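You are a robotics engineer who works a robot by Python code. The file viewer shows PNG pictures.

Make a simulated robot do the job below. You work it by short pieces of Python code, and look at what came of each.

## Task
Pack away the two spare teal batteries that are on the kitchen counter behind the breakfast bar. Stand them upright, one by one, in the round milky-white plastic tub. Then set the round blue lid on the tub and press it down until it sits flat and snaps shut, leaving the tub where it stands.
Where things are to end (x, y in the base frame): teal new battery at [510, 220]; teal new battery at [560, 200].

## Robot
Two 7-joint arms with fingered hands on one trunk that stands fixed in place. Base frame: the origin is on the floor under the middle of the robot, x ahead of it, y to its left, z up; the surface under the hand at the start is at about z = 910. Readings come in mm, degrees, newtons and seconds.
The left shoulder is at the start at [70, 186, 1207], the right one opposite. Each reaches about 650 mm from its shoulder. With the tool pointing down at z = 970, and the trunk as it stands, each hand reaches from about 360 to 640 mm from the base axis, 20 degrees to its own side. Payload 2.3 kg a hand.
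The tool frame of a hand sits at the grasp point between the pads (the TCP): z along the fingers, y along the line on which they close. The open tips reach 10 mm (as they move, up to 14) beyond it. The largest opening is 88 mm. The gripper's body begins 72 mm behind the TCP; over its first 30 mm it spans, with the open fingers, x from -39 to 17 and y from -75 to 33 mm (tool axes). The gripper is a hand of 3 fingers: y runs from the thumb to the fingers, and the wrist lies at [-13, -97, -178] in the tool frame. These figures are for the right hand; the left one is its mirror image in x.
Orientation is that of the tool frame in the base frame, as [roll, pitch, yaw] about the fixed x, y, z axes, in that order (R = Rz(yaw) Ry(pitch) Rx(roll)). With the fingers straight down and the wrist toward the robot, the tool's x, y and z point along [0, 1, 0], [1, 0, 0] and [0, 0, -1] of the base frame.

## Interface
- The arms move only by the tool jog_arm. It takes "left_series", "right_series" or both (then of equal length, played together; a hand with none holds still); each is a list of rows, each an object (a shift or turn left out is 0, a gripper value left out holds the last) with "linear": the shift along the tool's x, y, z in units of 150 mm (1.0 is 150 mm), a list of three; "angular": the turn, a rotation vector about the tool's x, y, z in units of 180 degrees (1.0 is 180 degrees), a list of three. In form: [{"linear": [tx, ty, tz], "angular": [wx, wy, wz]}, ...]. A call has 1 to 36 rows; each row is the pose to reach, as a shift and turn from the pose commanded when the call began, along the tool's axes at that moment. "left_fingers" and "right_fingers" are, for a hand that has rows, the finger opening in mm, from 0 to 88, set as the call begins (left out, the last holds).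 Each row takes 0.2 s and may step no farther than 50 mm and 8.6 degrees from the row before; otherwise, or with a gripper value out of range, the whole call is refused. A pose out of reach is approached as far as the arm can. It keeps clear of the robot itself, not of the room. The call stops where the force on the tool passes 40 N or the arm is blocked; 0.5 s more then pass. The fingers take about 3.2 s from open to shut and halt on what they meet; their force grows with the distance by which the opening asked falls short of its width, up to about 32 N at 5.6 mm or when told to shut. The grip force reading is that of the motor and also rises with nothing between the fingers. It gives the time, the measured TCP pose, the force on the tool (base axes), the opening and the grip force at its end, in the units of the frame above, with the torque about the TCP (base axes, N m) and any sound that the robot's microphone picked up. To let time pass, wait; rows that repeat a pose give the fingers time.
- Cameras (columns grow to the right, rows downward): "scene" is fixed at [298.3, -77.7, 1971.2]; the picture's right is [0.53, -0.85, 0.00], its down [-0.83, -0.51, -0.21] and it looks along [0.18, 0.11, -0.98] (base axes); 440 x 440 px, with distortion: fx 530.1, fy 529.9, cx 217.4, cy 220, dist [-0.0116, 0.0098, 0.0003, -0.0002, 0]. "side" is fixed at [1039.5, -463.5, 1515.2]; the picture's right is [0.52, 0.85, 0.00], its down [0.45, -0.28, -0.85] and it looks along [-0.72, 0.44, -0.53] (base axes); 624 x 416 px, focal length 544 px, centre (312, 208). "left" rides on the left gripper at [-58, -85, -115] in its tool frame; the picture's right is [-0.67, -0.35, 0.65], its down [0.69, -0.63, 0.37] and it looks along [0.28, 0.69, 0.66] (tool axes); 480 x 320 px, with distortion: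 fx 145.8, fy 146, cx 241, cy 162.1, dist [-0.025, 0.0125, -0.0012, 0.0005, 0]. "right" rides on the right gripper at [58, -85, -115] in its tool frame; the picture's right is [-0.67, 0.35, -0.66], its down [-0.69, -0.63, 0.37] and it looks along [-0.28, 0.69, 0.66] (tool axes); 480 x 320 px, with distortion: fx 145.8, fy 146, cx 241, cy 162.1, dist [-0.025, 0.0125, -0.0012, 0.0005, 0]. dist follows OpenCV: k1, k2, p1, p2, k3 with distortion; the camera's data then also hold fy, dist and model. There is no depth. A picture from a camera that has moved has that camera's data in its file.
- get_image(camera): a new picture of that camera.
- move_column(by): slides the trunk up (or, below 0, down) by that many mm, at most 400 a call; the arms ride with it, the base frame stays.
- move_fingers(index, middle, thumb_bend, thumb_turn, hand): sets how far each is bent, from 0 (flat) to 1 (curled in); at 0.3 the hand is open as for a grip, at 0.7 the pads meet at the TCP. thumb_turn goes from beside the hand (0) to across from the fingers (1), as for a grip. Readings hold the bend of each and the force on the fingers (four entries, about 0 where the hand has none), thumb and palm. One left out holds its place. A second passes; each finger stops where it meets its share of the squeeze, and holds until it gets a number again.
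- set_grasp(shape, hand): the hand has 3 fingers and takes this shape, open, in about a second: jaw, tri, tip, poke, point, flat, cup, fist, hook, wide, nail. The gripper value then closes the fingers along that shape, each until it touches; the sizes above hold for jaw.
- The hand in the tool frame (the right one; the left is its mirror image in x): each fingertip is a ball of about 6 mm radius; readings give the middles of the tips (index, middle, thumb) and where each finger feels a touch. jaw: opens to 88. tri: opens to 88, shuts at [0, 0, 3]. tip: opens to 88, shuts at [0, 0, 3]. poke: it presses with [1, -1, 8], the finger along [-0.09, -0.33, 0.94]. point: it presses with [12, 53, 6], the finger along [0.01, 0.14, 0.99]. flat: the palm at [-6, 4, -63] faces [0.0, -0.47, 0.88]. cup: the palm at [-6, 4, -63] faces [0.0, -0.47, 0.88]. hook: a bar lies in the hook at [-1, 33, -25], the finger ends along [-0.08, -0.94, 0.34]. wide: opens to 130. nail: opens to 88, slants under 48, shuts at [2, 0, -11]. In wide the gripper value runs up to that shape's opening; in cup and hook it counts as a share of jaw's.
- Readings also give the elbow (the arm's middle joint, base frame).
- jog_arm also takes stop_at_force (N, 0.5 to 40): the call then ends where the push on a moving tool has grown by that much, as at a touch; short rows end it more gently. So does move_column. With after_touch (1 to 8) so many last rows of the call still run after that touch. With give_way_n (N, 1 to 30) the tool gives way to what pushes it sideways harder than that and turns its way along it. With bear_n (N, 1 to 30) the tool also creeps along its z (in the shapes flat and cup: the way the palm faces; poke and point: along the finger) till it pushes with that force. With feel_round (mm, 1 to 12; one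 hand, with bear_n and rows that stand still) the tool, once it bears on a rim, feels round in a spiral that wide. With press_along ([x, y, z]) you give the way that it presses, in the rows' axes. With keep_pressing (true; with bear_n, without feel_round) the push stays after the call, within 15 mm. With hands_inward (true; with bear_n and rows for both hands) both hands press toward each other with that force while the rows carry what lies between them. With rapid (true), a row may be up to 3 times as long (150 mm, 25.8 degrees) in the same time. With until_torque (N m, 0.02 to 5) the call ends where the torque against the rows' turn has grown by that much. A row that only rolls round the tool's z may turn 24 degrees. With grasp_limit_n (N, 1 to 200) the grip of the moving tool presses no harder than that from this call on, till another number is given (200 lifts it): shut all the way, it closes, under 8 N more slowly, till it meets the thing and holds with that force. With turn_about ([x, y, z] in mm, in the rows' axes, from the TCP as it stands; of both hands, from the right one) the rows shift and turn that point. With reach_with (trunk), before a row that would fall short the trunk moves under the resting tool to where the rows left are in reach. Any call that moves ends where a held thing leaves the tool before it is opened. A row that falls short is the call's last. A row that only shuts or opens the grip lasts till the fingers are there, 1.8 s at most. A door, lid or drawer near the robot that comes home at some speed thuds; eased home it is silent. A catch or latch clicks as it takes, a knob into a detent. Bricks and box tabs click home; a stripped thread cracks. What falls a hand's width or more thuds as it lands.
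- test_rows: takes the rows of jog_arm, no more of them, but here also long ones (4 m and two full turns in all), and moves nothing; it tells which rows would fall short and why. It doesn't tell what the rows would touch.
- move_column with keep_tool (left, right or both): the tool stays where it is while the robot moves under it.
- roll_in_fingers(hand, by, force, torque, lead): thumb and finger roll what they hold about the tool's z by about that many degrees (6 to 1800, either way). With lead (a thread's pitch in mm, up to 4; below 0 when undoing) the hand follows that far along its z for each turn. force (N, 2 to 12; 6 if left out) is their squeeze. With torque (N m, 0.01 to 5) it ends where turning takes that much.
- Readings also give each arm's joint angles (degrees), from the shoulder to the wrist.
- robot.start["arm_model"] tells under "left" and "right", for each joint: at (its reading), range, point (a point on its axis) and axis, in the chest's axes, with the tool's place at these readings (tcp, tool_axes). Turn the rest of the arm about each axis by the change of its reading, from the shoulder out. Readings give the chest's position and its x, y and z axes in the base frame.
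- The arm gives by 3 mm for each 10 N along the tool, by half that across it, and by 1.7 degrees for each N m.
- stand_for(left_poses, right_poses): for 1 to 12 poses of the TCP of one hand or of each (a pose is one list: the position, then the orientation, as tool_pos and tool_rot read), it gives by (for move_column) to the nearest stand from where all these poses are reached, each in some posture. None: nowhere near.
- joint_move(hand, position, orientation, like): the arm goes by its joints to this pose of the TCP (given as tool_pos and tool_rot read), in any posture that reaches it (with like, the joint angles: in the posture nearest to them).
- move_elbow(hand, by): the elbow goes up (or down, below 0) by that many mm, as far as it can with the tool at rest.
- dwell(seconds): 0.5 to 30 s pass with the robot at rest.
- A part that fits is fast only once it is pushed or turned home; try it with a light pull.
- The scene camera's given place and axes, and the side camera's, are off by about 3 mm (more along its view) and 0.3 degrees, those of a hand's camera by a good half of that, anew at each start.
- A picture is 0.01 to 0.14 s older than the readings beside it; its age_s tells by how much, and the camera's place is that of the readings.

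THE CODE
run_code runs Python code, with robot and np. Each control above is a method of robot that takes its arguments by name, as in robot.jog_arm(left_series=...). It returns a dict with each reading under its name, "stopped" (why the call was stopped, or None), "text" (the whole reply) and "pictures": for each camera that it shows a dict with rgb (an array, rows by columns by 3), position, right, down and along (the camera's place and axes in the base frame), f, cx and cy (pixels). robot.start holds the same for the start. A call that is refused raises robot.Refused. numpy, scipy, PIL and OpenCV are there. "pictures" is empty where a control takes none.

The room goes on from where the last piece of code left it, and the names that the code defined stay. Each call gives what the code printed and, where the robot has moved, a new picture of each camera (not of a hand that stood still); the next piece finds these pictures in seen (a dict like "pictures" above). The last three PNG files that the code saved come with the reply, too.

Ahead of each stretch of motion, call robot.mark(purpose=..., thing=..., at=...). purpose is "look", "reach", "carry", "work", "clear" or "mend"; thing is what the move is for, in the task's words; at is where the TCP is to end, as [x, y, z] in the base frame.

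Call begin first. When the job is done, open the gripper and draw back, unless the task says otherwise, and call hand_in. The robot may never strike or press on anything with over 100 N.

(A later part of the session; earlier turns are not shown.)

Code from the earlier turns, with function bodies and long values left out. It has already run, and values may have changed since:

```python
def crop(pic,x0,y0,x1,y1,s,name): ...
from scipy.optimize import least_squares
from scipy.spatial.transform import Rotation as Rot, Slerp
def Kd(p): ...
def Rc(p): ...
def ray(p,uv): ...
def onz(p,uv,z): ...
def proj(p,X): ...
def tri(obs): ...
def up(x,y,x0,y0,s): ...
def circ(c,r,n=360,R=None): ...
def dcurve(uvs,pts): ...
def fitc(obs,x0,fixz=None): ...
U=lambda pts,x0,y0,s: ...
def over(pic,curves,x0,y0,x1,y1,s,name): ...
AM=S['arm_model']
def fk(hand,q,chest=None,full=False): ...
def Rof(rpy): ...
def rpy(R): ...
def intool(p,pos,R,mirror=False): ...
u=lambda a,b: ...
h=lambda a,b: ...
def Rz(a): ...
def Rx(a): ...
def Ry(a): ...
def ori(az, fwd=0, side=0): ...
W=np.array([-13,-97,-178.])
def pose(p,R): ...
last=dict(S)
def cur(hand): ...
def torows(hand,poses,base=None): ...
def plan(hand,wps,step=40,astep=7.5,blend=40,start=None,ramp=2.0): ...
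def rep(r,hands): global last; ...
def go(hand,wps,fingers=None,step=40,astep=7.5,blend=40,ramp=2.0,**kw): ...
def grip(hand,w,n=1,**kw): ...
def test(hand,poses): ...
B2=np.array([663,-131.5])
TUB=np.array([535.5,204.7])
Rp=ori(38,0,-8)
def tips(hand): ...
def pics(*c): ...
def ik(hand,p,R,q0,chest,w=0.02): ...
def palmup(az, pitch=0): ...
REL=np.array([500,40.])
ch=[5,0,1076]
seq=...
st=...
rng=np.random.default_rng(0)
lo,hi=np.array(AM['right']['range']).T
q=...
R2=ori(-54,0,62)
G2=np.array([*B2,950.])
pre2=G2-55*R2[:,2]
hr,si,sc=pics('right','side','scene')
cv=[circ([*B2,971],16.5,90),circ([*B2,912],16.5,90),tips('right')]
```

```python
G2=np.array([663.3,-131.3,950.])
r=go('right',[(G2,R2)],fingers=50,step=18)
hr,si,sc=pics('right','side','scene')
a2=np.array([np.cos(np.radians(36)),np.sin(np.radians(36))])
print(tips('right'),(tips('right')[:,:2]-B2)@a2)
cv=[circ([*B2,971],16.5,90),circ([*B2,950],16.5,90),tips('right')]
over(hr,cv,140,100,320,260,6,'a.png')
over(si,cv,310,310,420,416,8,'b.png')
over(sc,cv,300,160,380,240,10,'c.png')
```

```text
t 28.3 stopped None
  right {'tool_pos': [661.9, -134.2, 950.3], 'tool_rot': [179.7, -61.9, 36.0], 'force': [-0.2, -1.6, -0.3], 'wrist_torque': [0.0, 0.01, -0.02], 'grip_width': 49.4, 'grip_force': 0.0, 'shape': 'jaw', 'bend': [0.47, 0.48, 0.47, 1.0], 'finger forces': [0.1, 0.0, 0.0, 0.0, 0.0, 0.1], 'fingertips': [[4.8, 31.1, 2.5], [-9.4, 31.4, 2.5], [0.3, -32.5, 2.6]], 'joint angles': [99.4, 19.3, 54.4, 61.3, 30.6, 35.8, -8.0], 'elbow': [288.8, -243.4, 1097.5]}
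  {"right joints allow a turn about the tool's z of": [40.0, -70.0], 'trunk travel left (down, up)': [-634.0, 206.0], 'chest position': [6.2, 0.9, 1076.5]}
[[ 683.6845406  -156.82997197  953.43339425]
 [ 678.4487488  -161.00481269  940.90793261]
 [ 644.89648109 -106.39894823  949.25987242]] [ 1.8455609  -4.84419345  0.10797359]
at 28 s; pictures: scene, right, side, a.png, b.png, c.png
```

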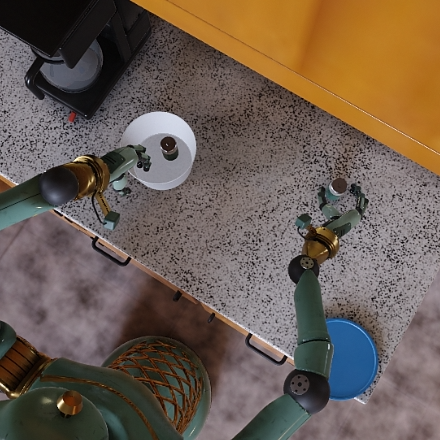

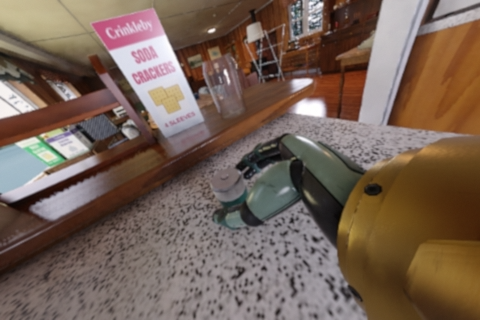

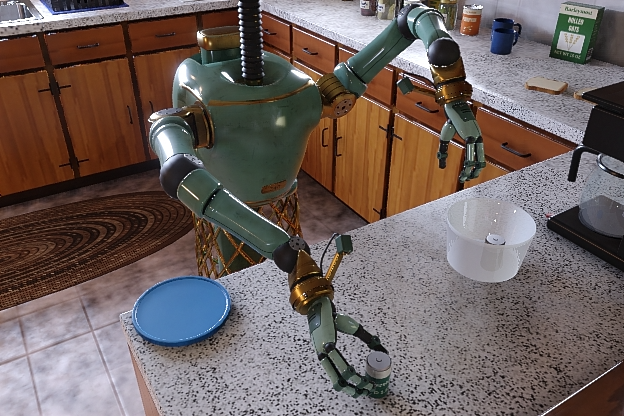

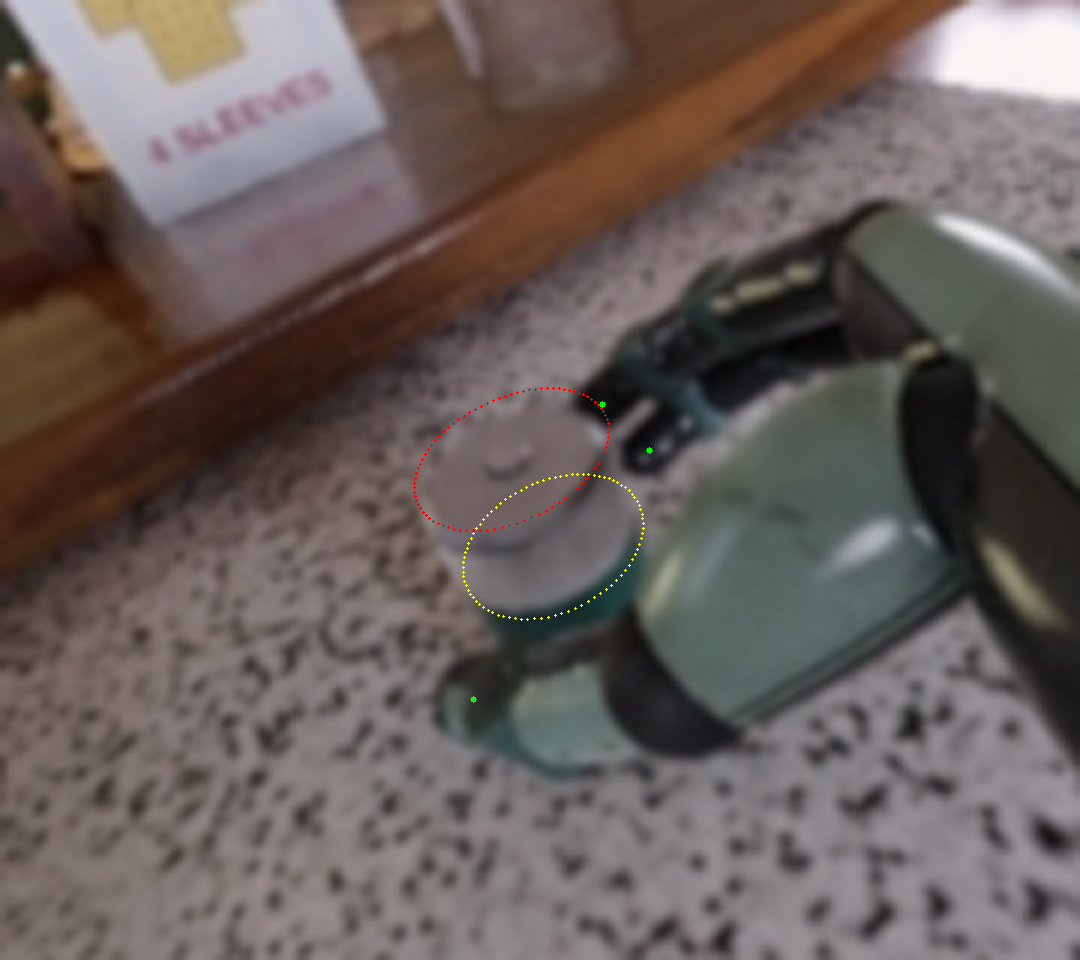

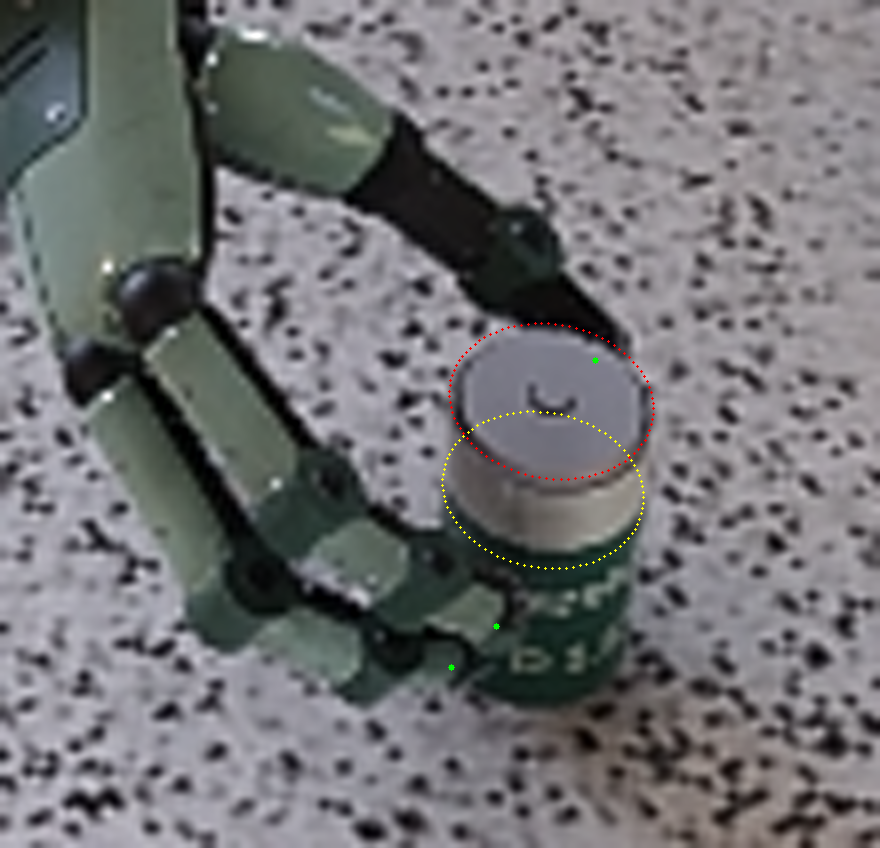

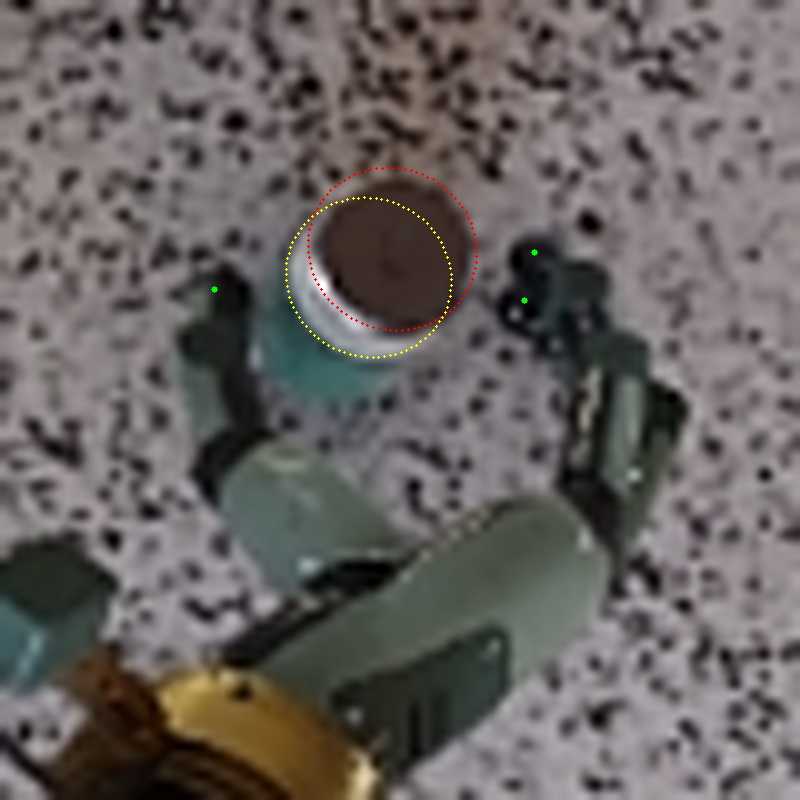

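```python
p,R=cur('right')
q=p+np.r_[1.5*a2,0]
r=rep(robot.jog_arm(right_series=torows('right',[(q,R)]*5),right_fingers=0,grasp_limit_n=14),['right'])
hr,si,sc=pics('right','side','scene')
cv=[circ([*B2,971],16.5,90),circ([*B2,950],16.5,90),tips('right')]
over(hr,cv,140,100,320,260,6,'a.png')
over(si,cv,310,310,420,416,8,'b.png')
over(sc,cv,300,160,380,240,10,'c.png')
```

```text
t 29.8 stopped None
  right {'tool_pos': [663.2, -131.7, 950.1], 'tool_rot': [179.7, -61.9, 36.0], 'force': [-1.1, -0.6, -0.4], 'mean force': [-0.02, -0.36, 0.14], 'wrist_torque': [-0.02, 0.02, 0.01], 'grip_width': 28.4, 'grip_force': 13.9, 'shape': 'jaw', 'bend': [0.59, 0.59, 0.56, 1.0], 'finger forces': [6.7, 3.5, 0.0, 0.1, 10.1, 0.0], 'fingertips': [[4.9, 17.5, 3.4], [-8.8, 18.9, 3.1], [-0.3, -21.1, 1.7]], 'touch': [[5.2, 14.9, 2.8], [-9.5, 14.9, 3.9], [0.6, -16.9, 3.6]], 'joint angles': [99.2, 18.8, 54.4, 60.6, 31.0, 35.6, -8.2], 'elbow': [294.1, -241.7, 1099.5]}
  {"right joints allow a turn about the tool's z of": [40.0, -70.0], 'trunk travel left (down, up)': [-634.0, 206.0], 'chest position': [6.5, 1.1, 1076.5]}
at 30 s; pictures: scene, right, side, a.png, b.png, c.png
```

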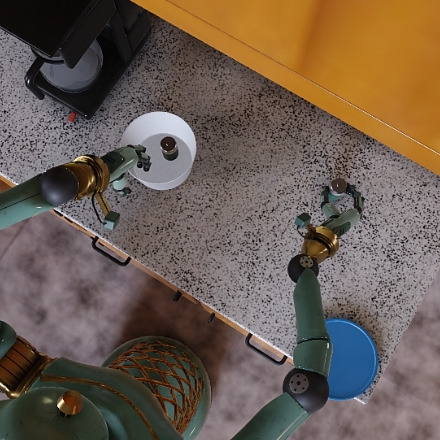

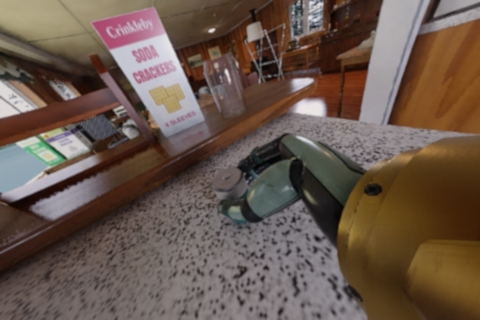

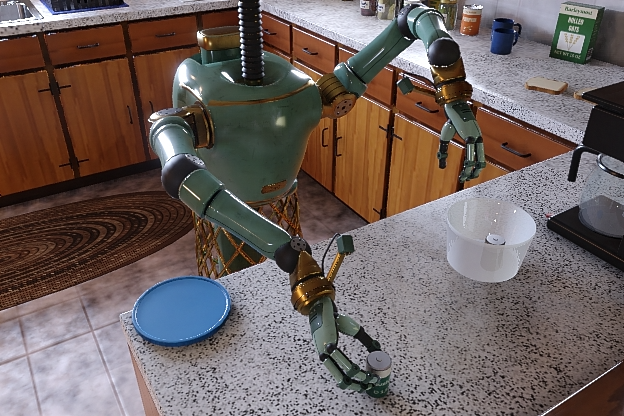

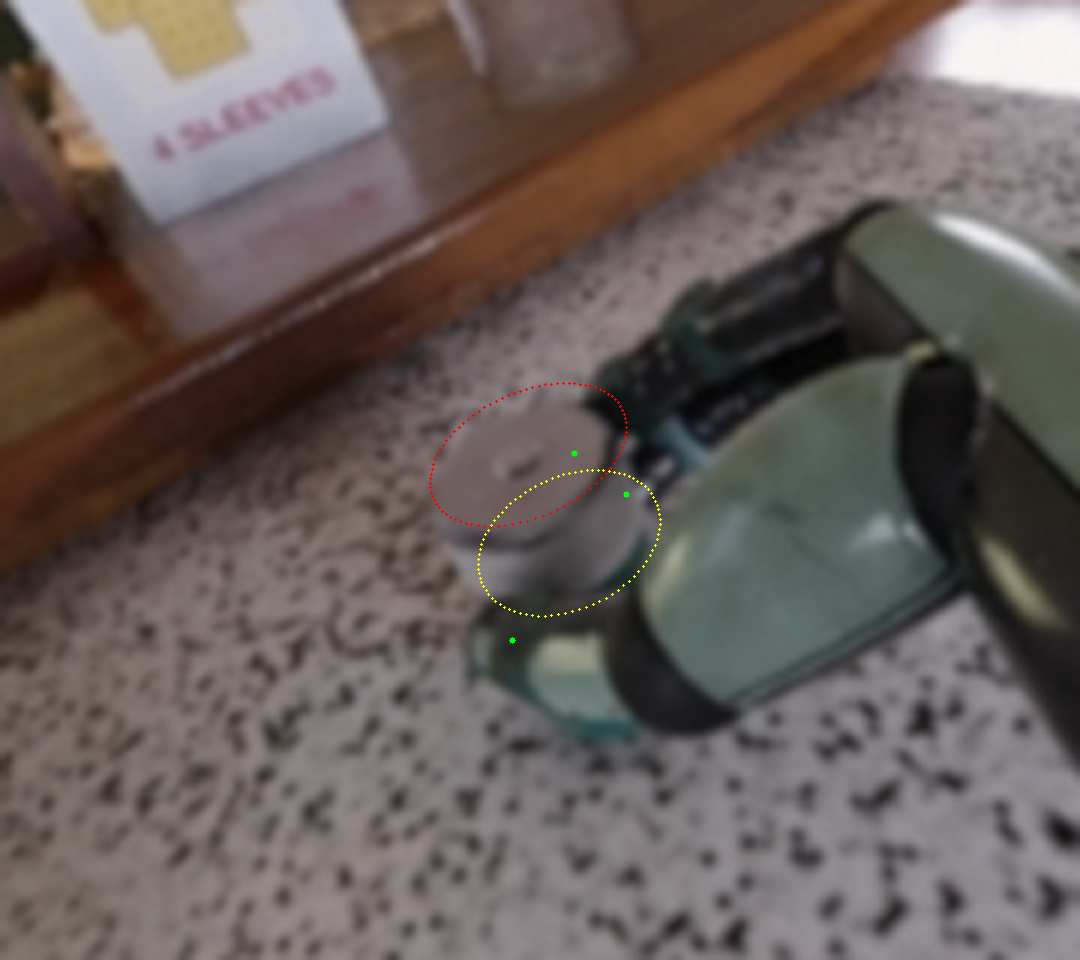

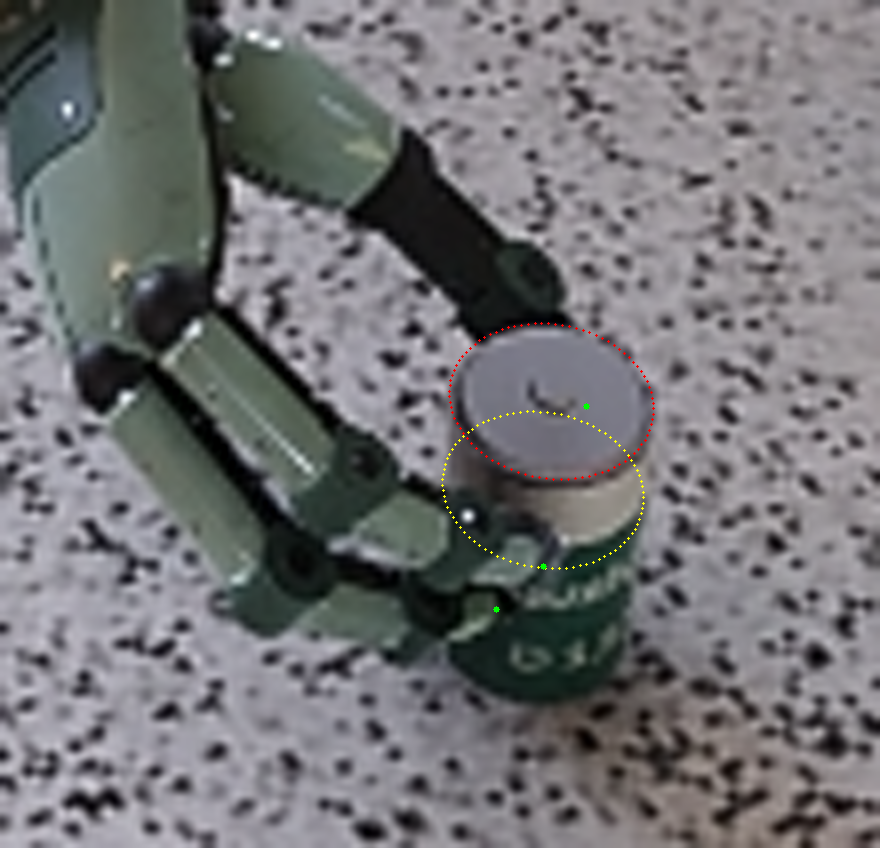

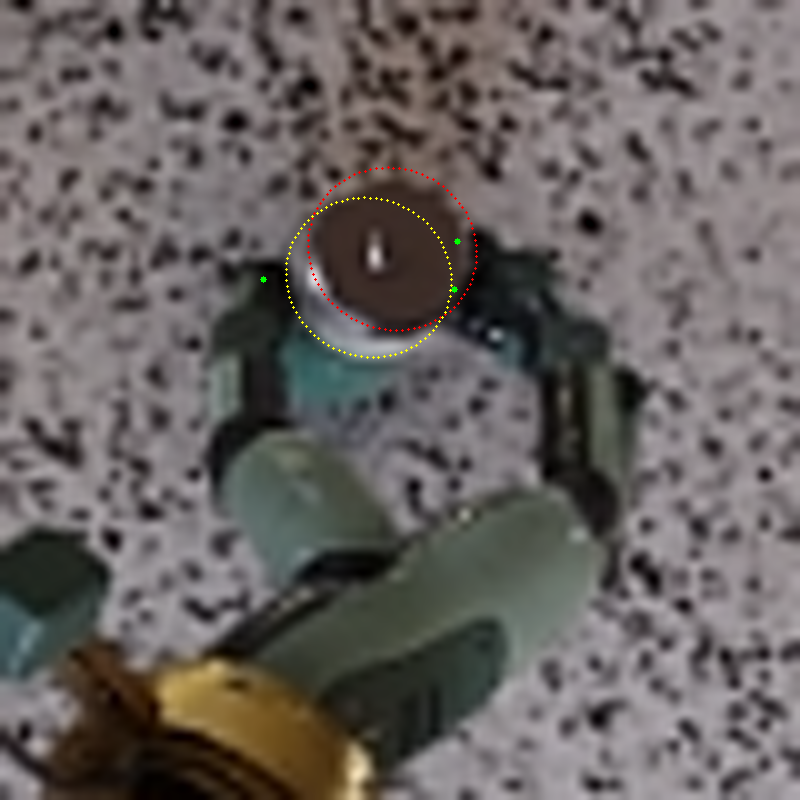

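```python
REL=np.array([505,45.]); R2b=ori(-35,0,62)
robot.mark(purpose='carry',thing='teal battery (far one)',at=[505,45,950])
p,R=cur('right')
r=go('right',[(p+[-4,4,24],R2),([*(REL+[4,-4]),974],R2b),([*REL,958],R2b)],step=26,blend=14,ramp=3,grasp_limit_n=17)
hr,si,sc=pics('right','side','scene')
p,R=cur('right')
cv=[circ(p+[0,0,21],16.5,90),circ(p-[0,0,37],16.5,90),tips('right')]
over(hr,cv,140,100,320,260,6,'a.png')
over(si,cv,340,200,450,310,8,'b.png')
```

```text
t 33.6 stopped None
  right {'tool_pos': [506.4, 42.9, 960.2], 'tool_rot': [-179.8, -62.2, 55.1], 'force': [0.9, 0.1, -2.4], 'wrist_torque': [0.03, -0.03, -0.01], 'grip_width': 25.1, 'grip_force': 17.1, 'shape': 'jaw', 'bend': [0.59, 0.59, 0.56, 1.0], 'finger forces': [11.2, 4.7, 0.0, 0.0, 15.9, 0.0], 'fingertips': [[4.9, 17.5, 3.4], [-8.4, 17.7, 3.4], [0.4, -21.1, 2.3]], 'touch': [[5.3, 15.0, 2.9], [-7.7, 13.3, 3.4], [0.8, -17.4, 2.8]], 'joint angles': [106.5, 14.3, 60.5, 106.6, 21.0, 63.9, 4.4], 'elbow': [292.9, -223.4, 1130.6]}
  {"right joints allow a turn about the tool's z of": [320.0, -250.0], 'trunk travel left (down, up)': [-634.0, 206.0], 'chest position': [5.9, 1.1, 1075.6]}
at 34 s; pictures: scene, right, side, a.png, b.png
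```

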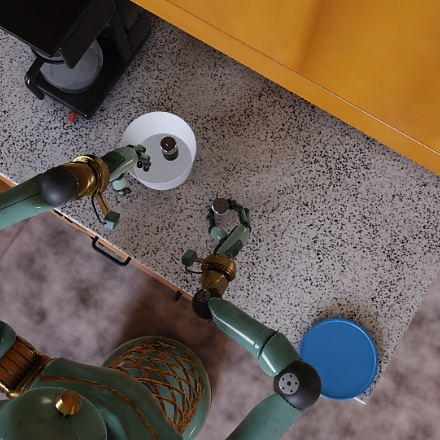

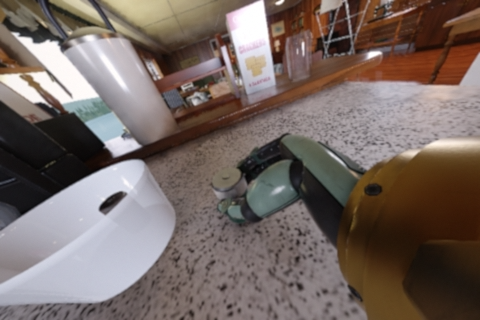

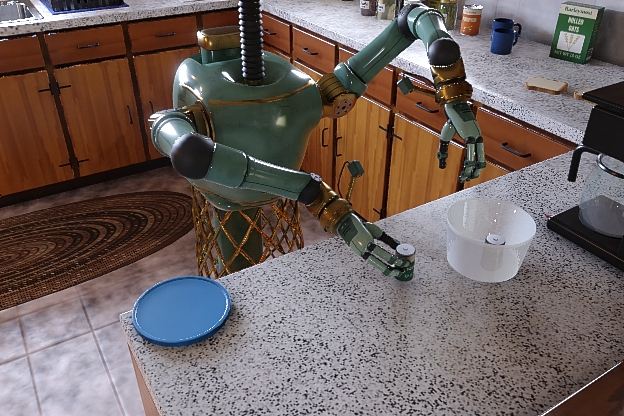

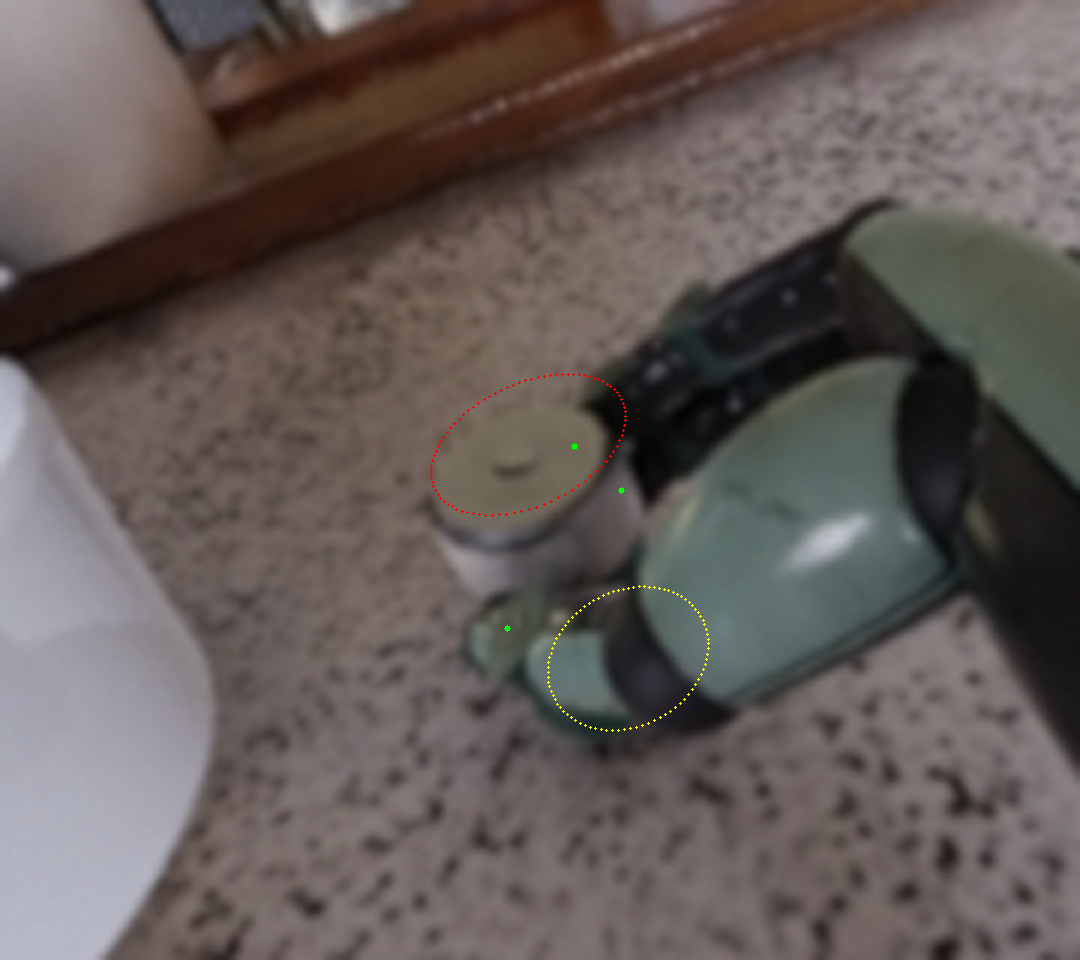

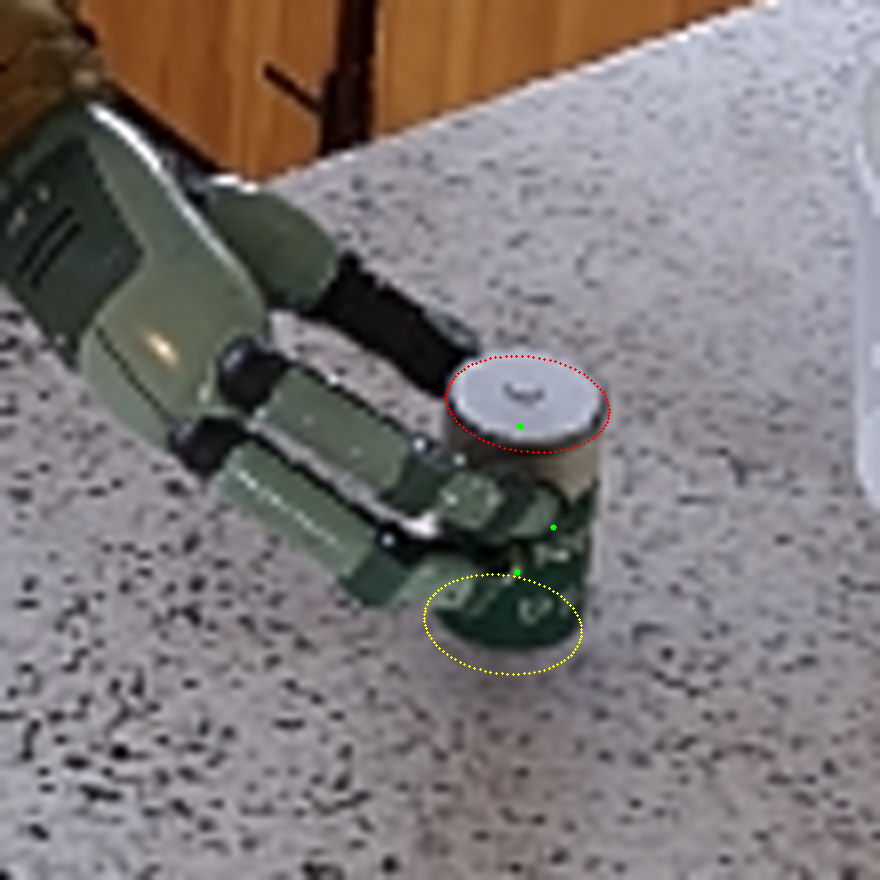

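```python
p,R=cur('right')
r=go('right',[([p[0],p[1],946],R)],step=2.5,ramp=0.5,stop_at_force=2.5)
p,R=cur('right')
if p[2]<954:
    robot.mark(purpose='clear',thing='teal battery (far one)',at=[480,-220,1000])
    r=grip('right',52)
    p,R=cur('right')
    r=go('right',[(p-65*R[:,2],R),([480,-220,1000],ori(-70,0,68))],step=32,blend=30,ramp=3)
si,sc=pics('side','scene')
crop(si,370,225,440,295,12,'a.png'); crop(sc,190,175,250,235,12,'b.png')
```

```text
t 35.5 stopped stopped in row 7 (right hand): the force on the tool changed by as much as was asked; the commanded pose now lies on the row's line, as far along as the tool got
  right {'tool_pos': [507.1, 43.1, 951.4], 'tool_rot': [-179.8, -62.2, 55.1], 'force': [-0.7, 0.8, -1.0], 'wrist_torque': [-0.01, 0.01, 0.0], 'grip_width': 25.1, 'grip_force': 17.1, 'shape': 'jaw', 'bend': [0.59, 0.59, 0.56, 1.0], 'finger forces': [10.8, 4.6, 0.1, 0.1, 15.8, 0.0], 'fingertips': [[4.9, 17.5, 3.4], [-8.4, 17.7, 3.4], [0.4, -21.1, 2.3]], 'touch': [[5.1, 15.1, 2.6], [-8.1, 14.5, 4.6], [2.2, -17.0, 2.8]], 'joint angles': [104.9, 13.8, 59.7, 105.8, 19.2, 63.9, 5.4], 'elbow': [291.9, -219.2, 1123.0]}
  {"right joints allow a turn about the tool's z of": [320.0, -240.0], 'trunk travel left (down, up)': [-634.0, 206.0], 'chest position': [5.6, 1.1, 1075.6], 'stopped in row 7 (right hand)': "the force on the tool changed by as much as was asked; the commanded pose now lies on the row's line, as far along as the tool got"}
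t 36.8 stopped None
  right {'tool_pos': [506.6, 43.2, 951.1], 'tool_rot': [-179.8, -62.2, 55.1], 'force': [0.4, 0.2, 0.2], 'mean force': [-0.09, 0.01, -0.06], 'wrist_torque': [-0.01, 0.01, -0.01], 'grip_width': 51.8, 'grip_force': 0.0, 'shape': 'jaw', 'bend': [0.46, 0.46, 0.47, 1.0], 'finger forces': [0.1, 0.0, 0.1, 0.0, 0.0, 0.1], 'fingertips': [[4.9, 32.5, 2.6], [-9.4, 31.9, 2.8], [0.0, -31.9, 2.9]], 'joint angles': [104.8, 13.8, 59.7, 105.9, 19.1, 64.0, 5.5], 'elbow': [291.9, -219.2, 1123.0]}
  {"right joints allow a turn about the tool's z of": [320.0, -240.0], 'trunk travel left (down, up)': [-634.0, 206.0], 'chest position': [5.5, 1.1, 1075.6]}
t 40.1 stopped None
  right {'tool_pos': [478.5, -218.7, 997.2], 'tool_rot': [-179.3, -68.0, 19.1], 'force': [0.1, 0.1, 0.0], 'wrist_torque': [0.01, -0.01, 0.02], 'grip_width': 52.2, 'grip_force': 0.0, 'shape': 'jaw', 'bend': [0.46, 0.46, 0.46, 1.0], 'finger forces': [0.0, 0.0, 0.0, 0.0, 0.1, 0.0], 'fingertips': [[4.9, 32.5, 2.6], [-9.4, 31.9, 2.8], [0.0, -31.9, 2.9]], 'joint angles': [120.3, 55.1, 48.5, 134.6, 18.1, 85.5, 9.3], 'elbow': [203.2, -364.4, 1135.1]}
  {"right joints allow a turn about the tool's z of": [190.0, -360.0], 'trunk travel left (down, up)': [-634.0, 206.0], 'chest position': [5.2, -1.1, 1076.2]}
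at 40 s; pictures: scene, right, side, a.png, b.png
```

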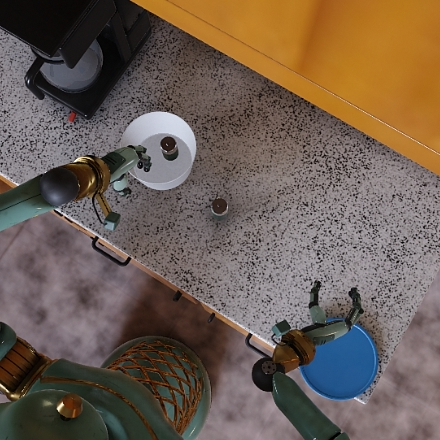

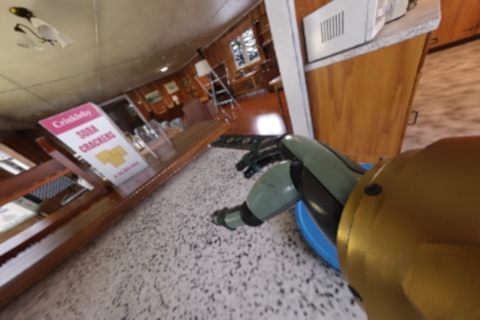

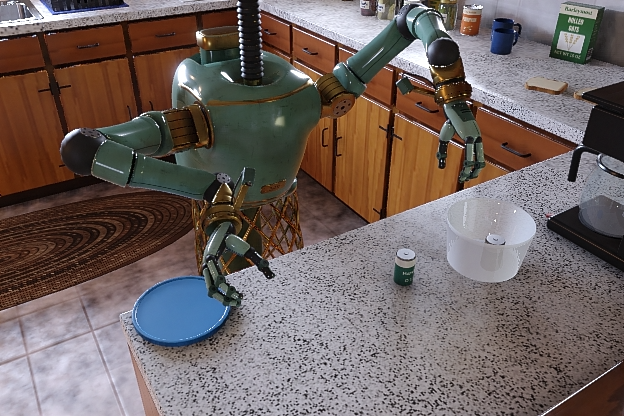

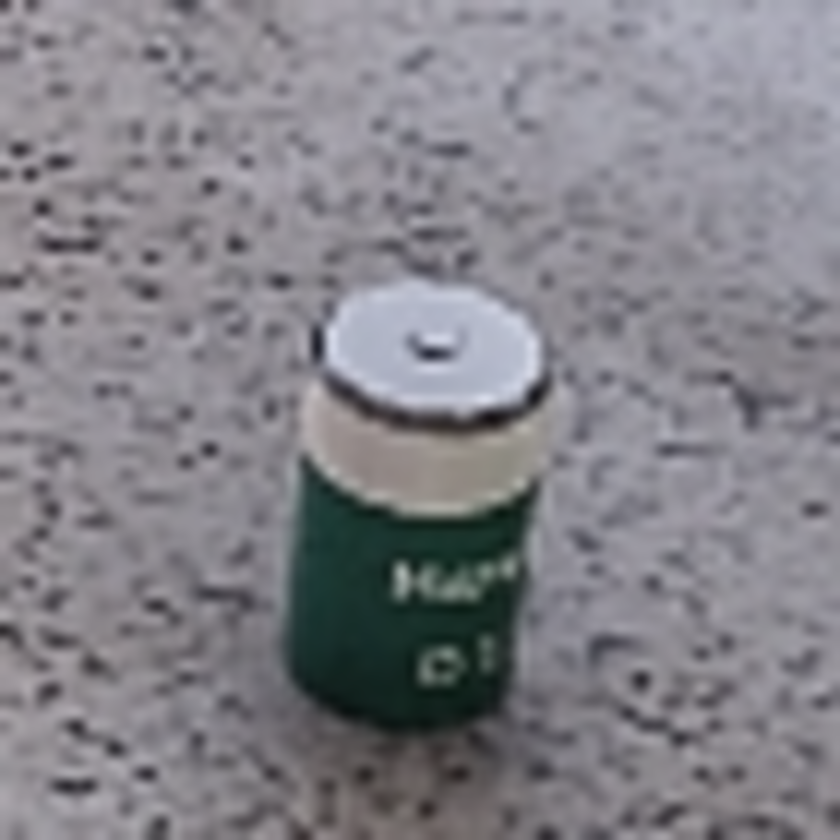

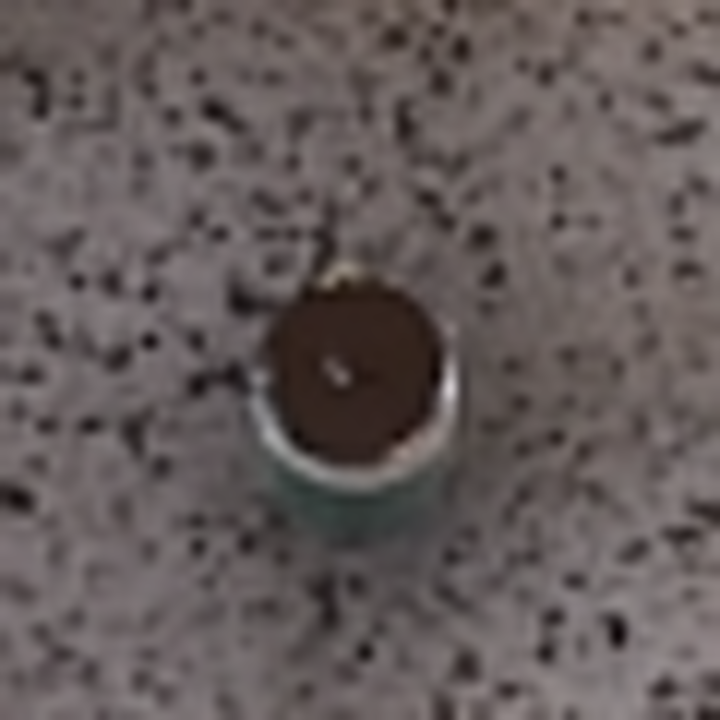

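```python
X,e=tri([(sc,up(353,368,190,175,12)),(si,up(432,350,370,225,12))]); print(X,e)
B3=X[:2]+[0.8,1.2]
Rg=ori(0,0,-8)
robot.mark(purpose='reach',thing='teal battery (far one)',at=[float(B3[0]),float(B3[1]),960])
r=go('left',[([*(B3+[-5,15]),1035],Rg),([*B3,995],Rg)],fingers=52,step=30,blend=30,ramp=3)
pl_,ps_=pics('left','side')
print(tips('left'))
cv=[circ([*B3,971],16.5,90),circ([*B3,912],16.5,90),tips('left')]
over(pl_,cv,160,100,340,260,6,'a.png')
over(ps_,cv,350,180,470,300,8,'b.png')
```

```text
[504.1345854   46.05972876 970.73484044] [array([-0. , -0.1]), array([-0.,  0.])]
t 43.0 stopped None
  left {'tool_pos': [505.5, 50.3, 997.2], 'tool_rot': [180.0, 7.9, 90.2], 'force': [-0.3, 0.7, 0.0], 'wrist_torque': [0.01, -0.02, 0.0], 'grip_width': 52.1, 'grip_force': 0.1, 'shape': 'jaw', 'bend': [0.46, 0.47, 0.47, 1.0], 'finger forces': [0.0, 0.1, 0.0, 0.0, 0.0, 0.0], 'fingertips': [[-5.0, 31.9, 3.8], [9.1, 32.3, 4.1], [0.3, -33.5, 2.3]], 'joint angles': [137.6, 8.8, 38.2, 83.2, 117.5, 37.7, -119.1], 'elbow': [239.1, 208.6, 1235.0]}
  {"left joints allow a turn about the tool's z of": [30.0, -60.0], 'trunk travel left (down, up)': [-634.0, 206.0], 'chest position': [5.0, -1.7, 1077.2]}
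[[537.4189164   44.93654854 994.12328677]
 [537.77030682  58.86281004 991.88816583]
 [472.00027031  50.16409368 994.88059487]]
at 43 s; pictures: scene, left, side, a.png, b.png
```

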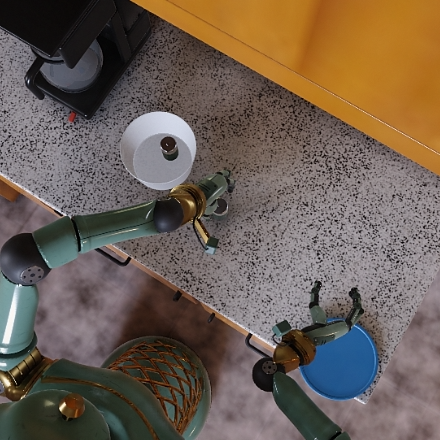

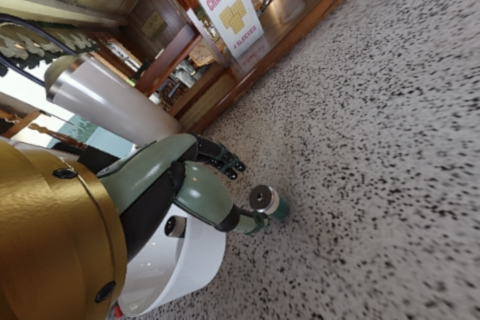

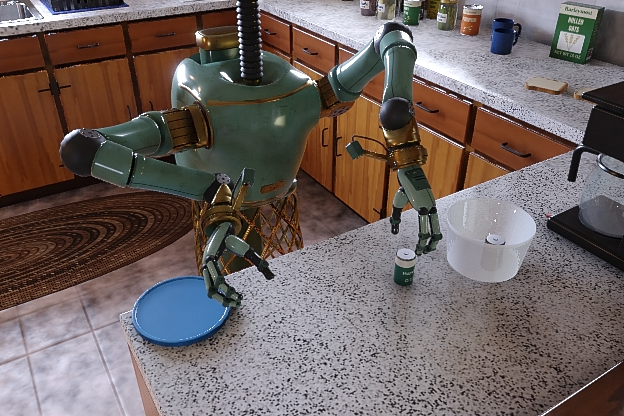

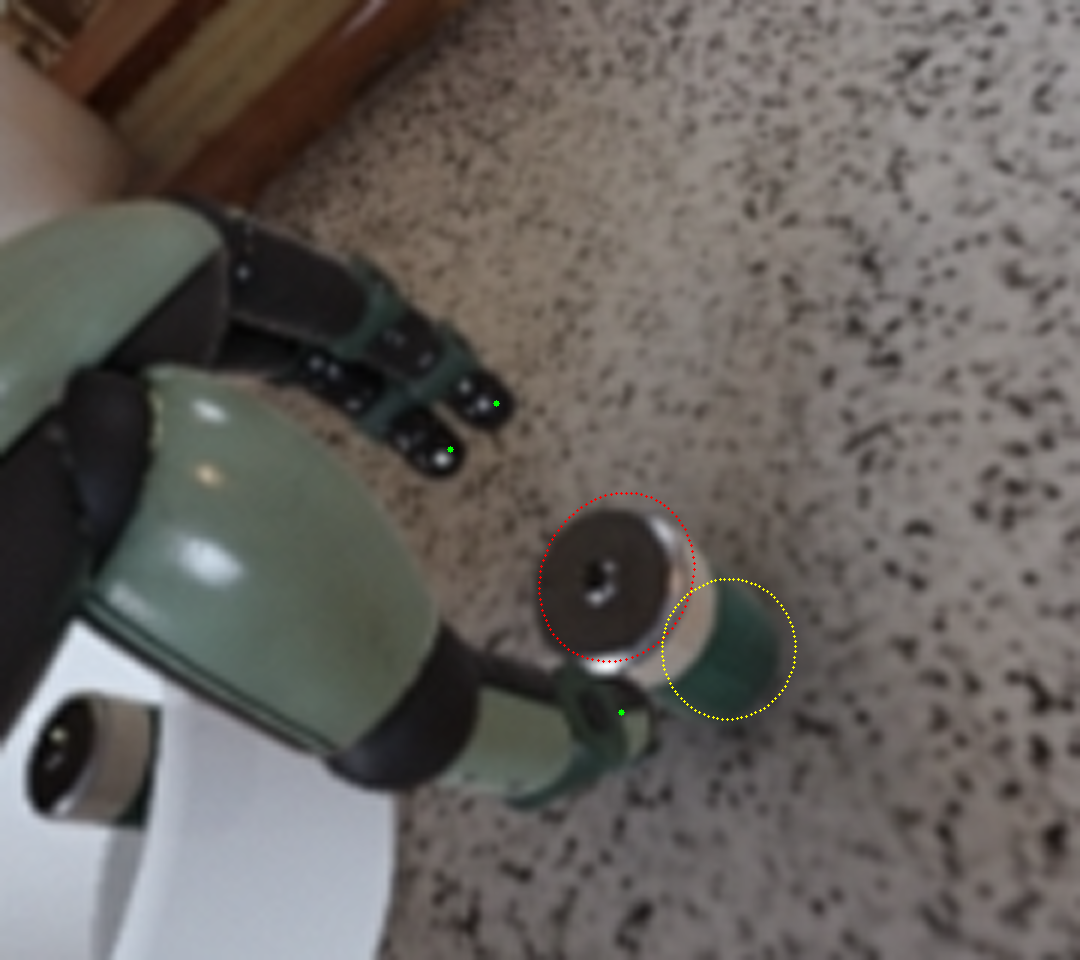

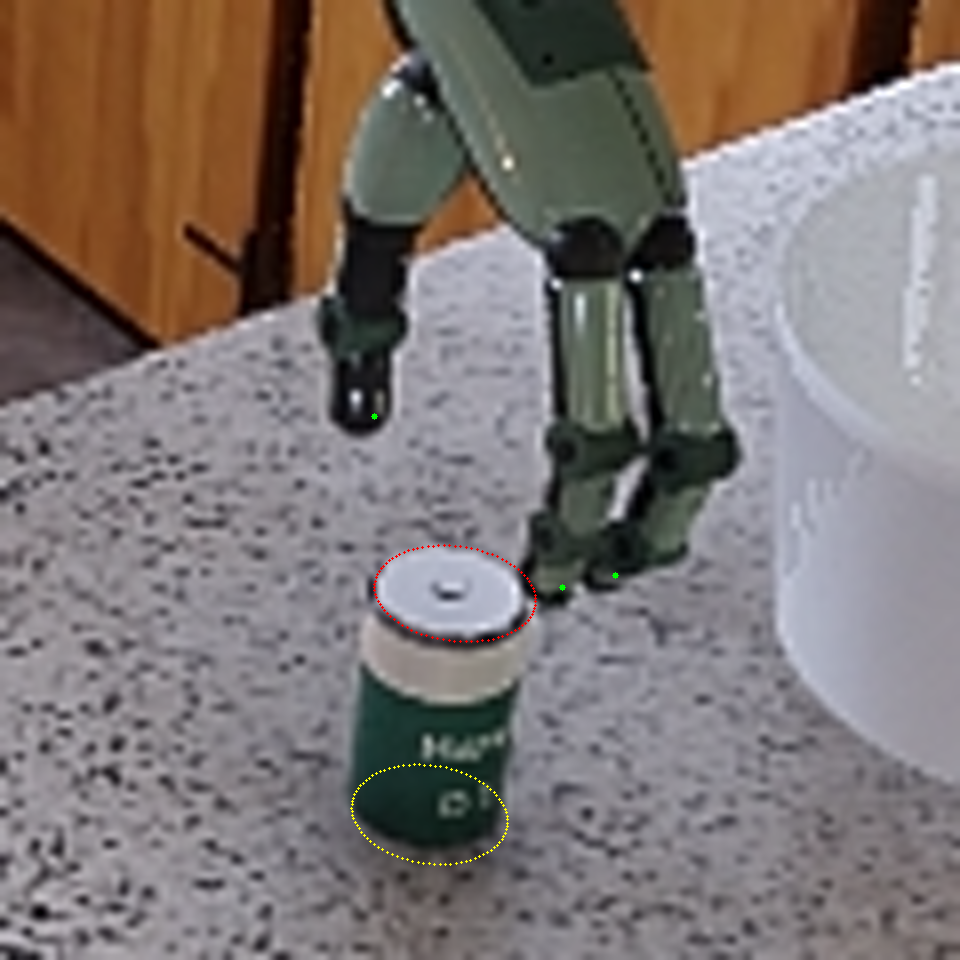

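```python
p,R=cur('left')
r=go('left',[(p+[-0.5,-1.5,-36],R)],step=18)
if r['stopped'] is None and np.linalg.norm(r['left_force'])<4:
    r=grip('left',0,grasp_limit_n=20)
pl_,ps_=pics('left','side')
cv=[circ([*B3,971],16.5,90),circ([*B3,912],16.5,90),tips('left')]
over(pl_,cv,160,100,340,260,5,'a.png')
over(ps_,cv,350,200,470,300,7,'b.png')
```

```text
t 44.4 stopped None
  left {'tool_pos': [504.3, 46.3, 958.4], 'tool_rot': [180.0, 7.9, 90.2], 'force': [0.7, 0.7, -0.2], 'wrist_torque': [-0.02, 0.01, 0.01], 'grip_width': 52.1, 'grip_force': 0.1, 'shape': 'jaw', 'bend': [0.46, 0.47, 0.47, 1.0], 'finger forces': [0.0, 0.0, 0.0, 0.1, 0.1, 0.0], 'fingertips': [[-5.0, 31.9, 3.8], [9.1, 32.3, 4.1], [0.3, -33.5, 2.3]], 'joint angles': [135.1, 5.7, 33.7, 86.8, 111.9, 30.3, -110.6], 'elbow': [244.6, 195.8, 1223.1]}
  {"left joints allow a turn about the tool's z of": [40.0, -60.0], 'trunk travel left (down, up)': [-634.0, 206.0], 'chest position': [5.0, -1.9, 1077.2]}
t 46.3 stopped None
  left {'tool_pos': [504.3, 46.1, 958.5], 'tool_rot': [180.0, 7.9, 90.2], 'force': [0.0, -0.1, 0.3], 'mean force': [0.29, 0.05, 0.01], 'wrist_torque': [0.02, -0.02, -0.03], 'grip_width': 21.8, 'grip_force': 13.5, 'shape': 'jaw', 'bend': [0.6, 0.59, 0.57, 1.0], 'finger forces': [9.3, 5.1, 0.1, 0.0, 14.0, 0.0], 'fingertips': [[-5.1, 15.3, 4.3], [10.3, 17.8, 2.7], [-0.3, -20.5, 1.9]], 'touch': [[-3.6, 13.0, 3.9], [8.8, 14.5, 3.5], [0.2, -16.8, 2.6]], 'joint angles': [135.1, 5.7, 33.7, 86.8, 111.9, 30.4, -110.6], 'elbow': [244.6, 195.8, 1223.1]}
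  {"left joints allow a turn about the tool's z of": [40.0, -60.0], 'trunk travel left (down, up)': [-634.0, 206.0], 'chest position': [5.2, -2.0, 1077.2]}
at 46 s; pictures: scene, left, side, a.png, b.png
```

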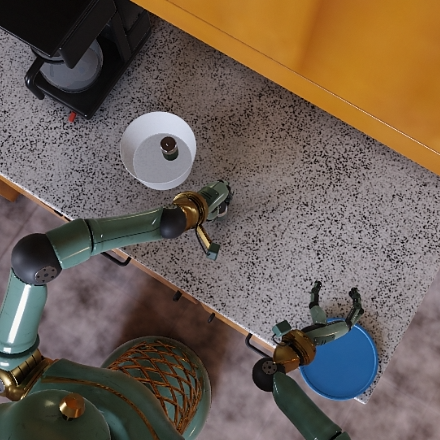

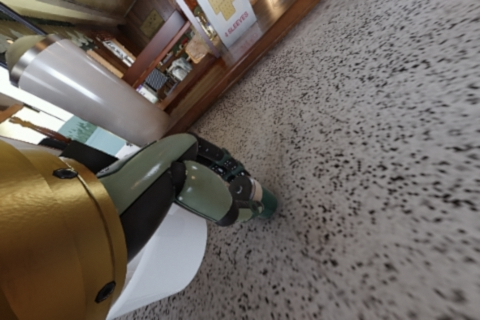

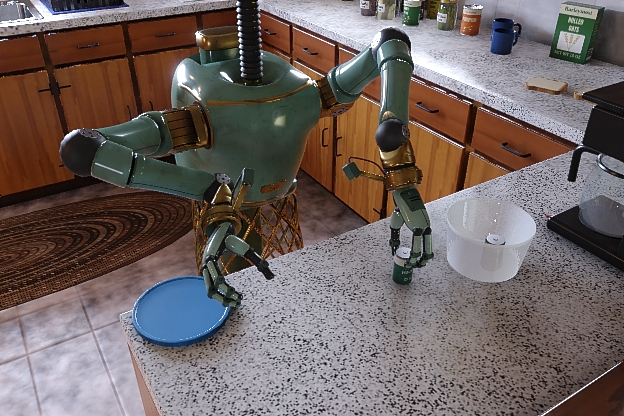

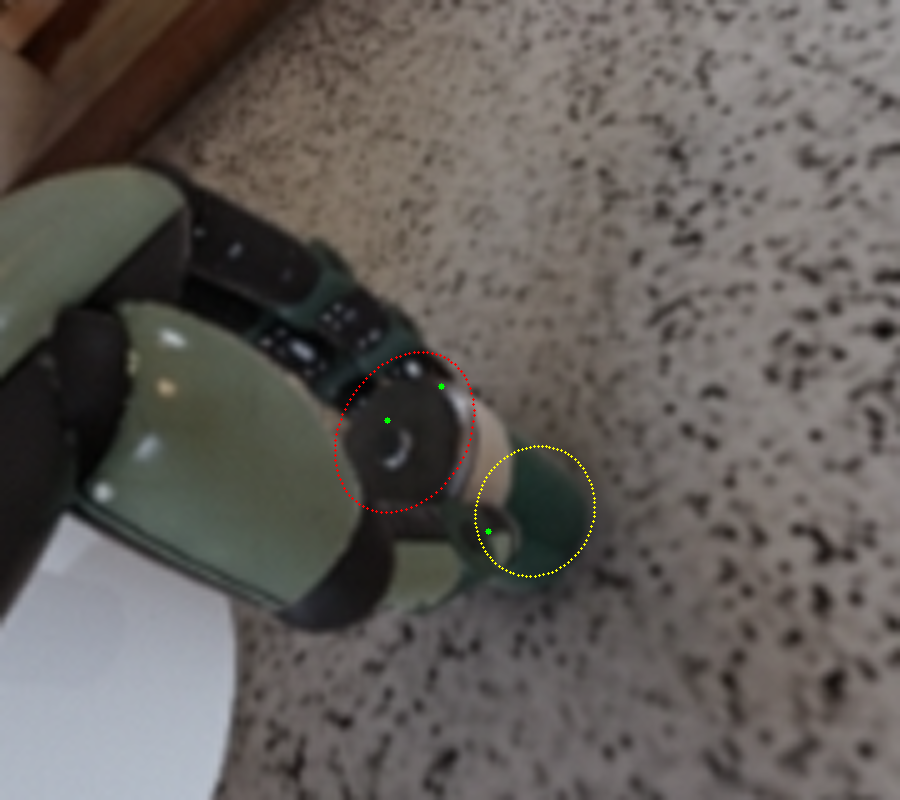

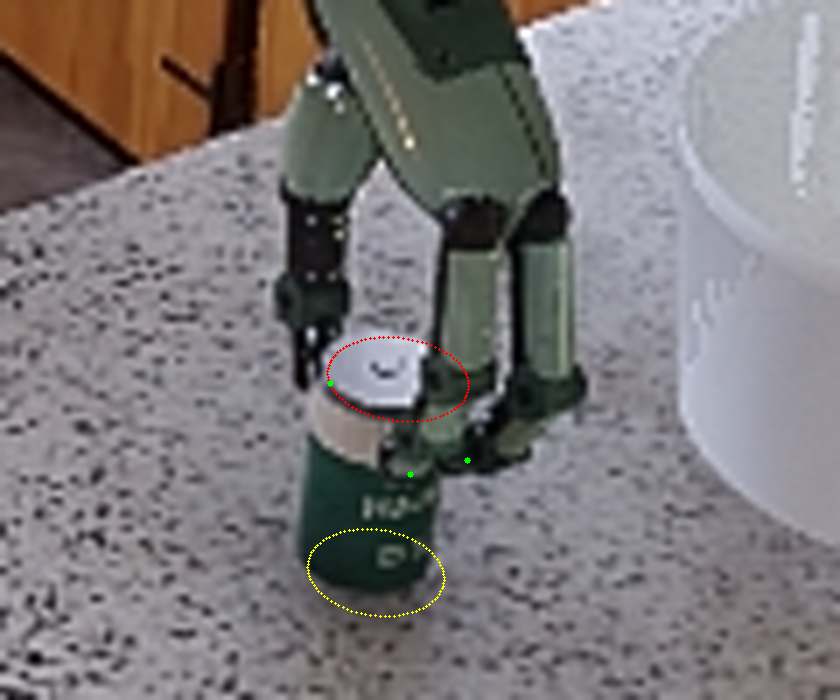

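```python
Rp2=ori(41,0,-8)
robot.mark(purpose='carry',thing='teal battery (far one)',at=[512,220,963])
p,R=cur('left')
r=go('left',[([p[0],p[1]+10,1070],ori(8,0,-8)),([512,220,1070],ori(37,0,-8)),([512,220,1010],Rp2),([512,220,976],Rp2)],step=30,astep=7,blend=[45,30,0],ramp=2.5)
pl_,ps_,sc=pics('left','side','scene')
p,R=cur('left')
cv=[circ(p+[0,0,12],16.5,90),circ(p-[0,0,47],16.5,90),tips('left'),circ([*TUB,997],74.3,200)]
over(pl_,cv,140,60,380,280,5,'a.png')
over(ps_,cv,430,150,560,290,7,'b.png')
```

```text
t 50.2 stopped None
  left {'tool_pos': [510.7, 221.5, 975.5], 'tool_rot': [-179.9, 8.1, 130.9], 'force': [0.9, 0.5, -2.2], 'wrist_torque': [0.02, -0.02, -0.01], 'grip_width': 21.0, 'grip_force': 19.9, 'shape': 'jaw', 'bend': [0.61, 0.59, 0.57, 1.0], 'finger forces': [11.4, 6.2, 0.0, 0.1, 18.0, 0.1], 'fingertips': [[-5.3, 14.8, 4.1], [10.3, 17.8, 2.7], [-1.0, -21.8, 3.3]], 'touch': [[-3.9, 13.0, 3.8], [8.9, 14.4, 3.3], [1.4, -16.5, 2.2]], 'joint angles': [142.8, 15.4, 17.3, 89.0, 110.0, 41.9, -88.6], 'elbow': [220.7, 241.4, 1239.0]}
  {"left joints allow a turn about the tool's z of": [60.0, -60.0], 'trunk travel left (down, up)': [-634.0, 206.0], 'chest position': [5.5, -0.5, 1076.1]}
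at 50 s; pictures: scene, left, side, a.png, b.png
```

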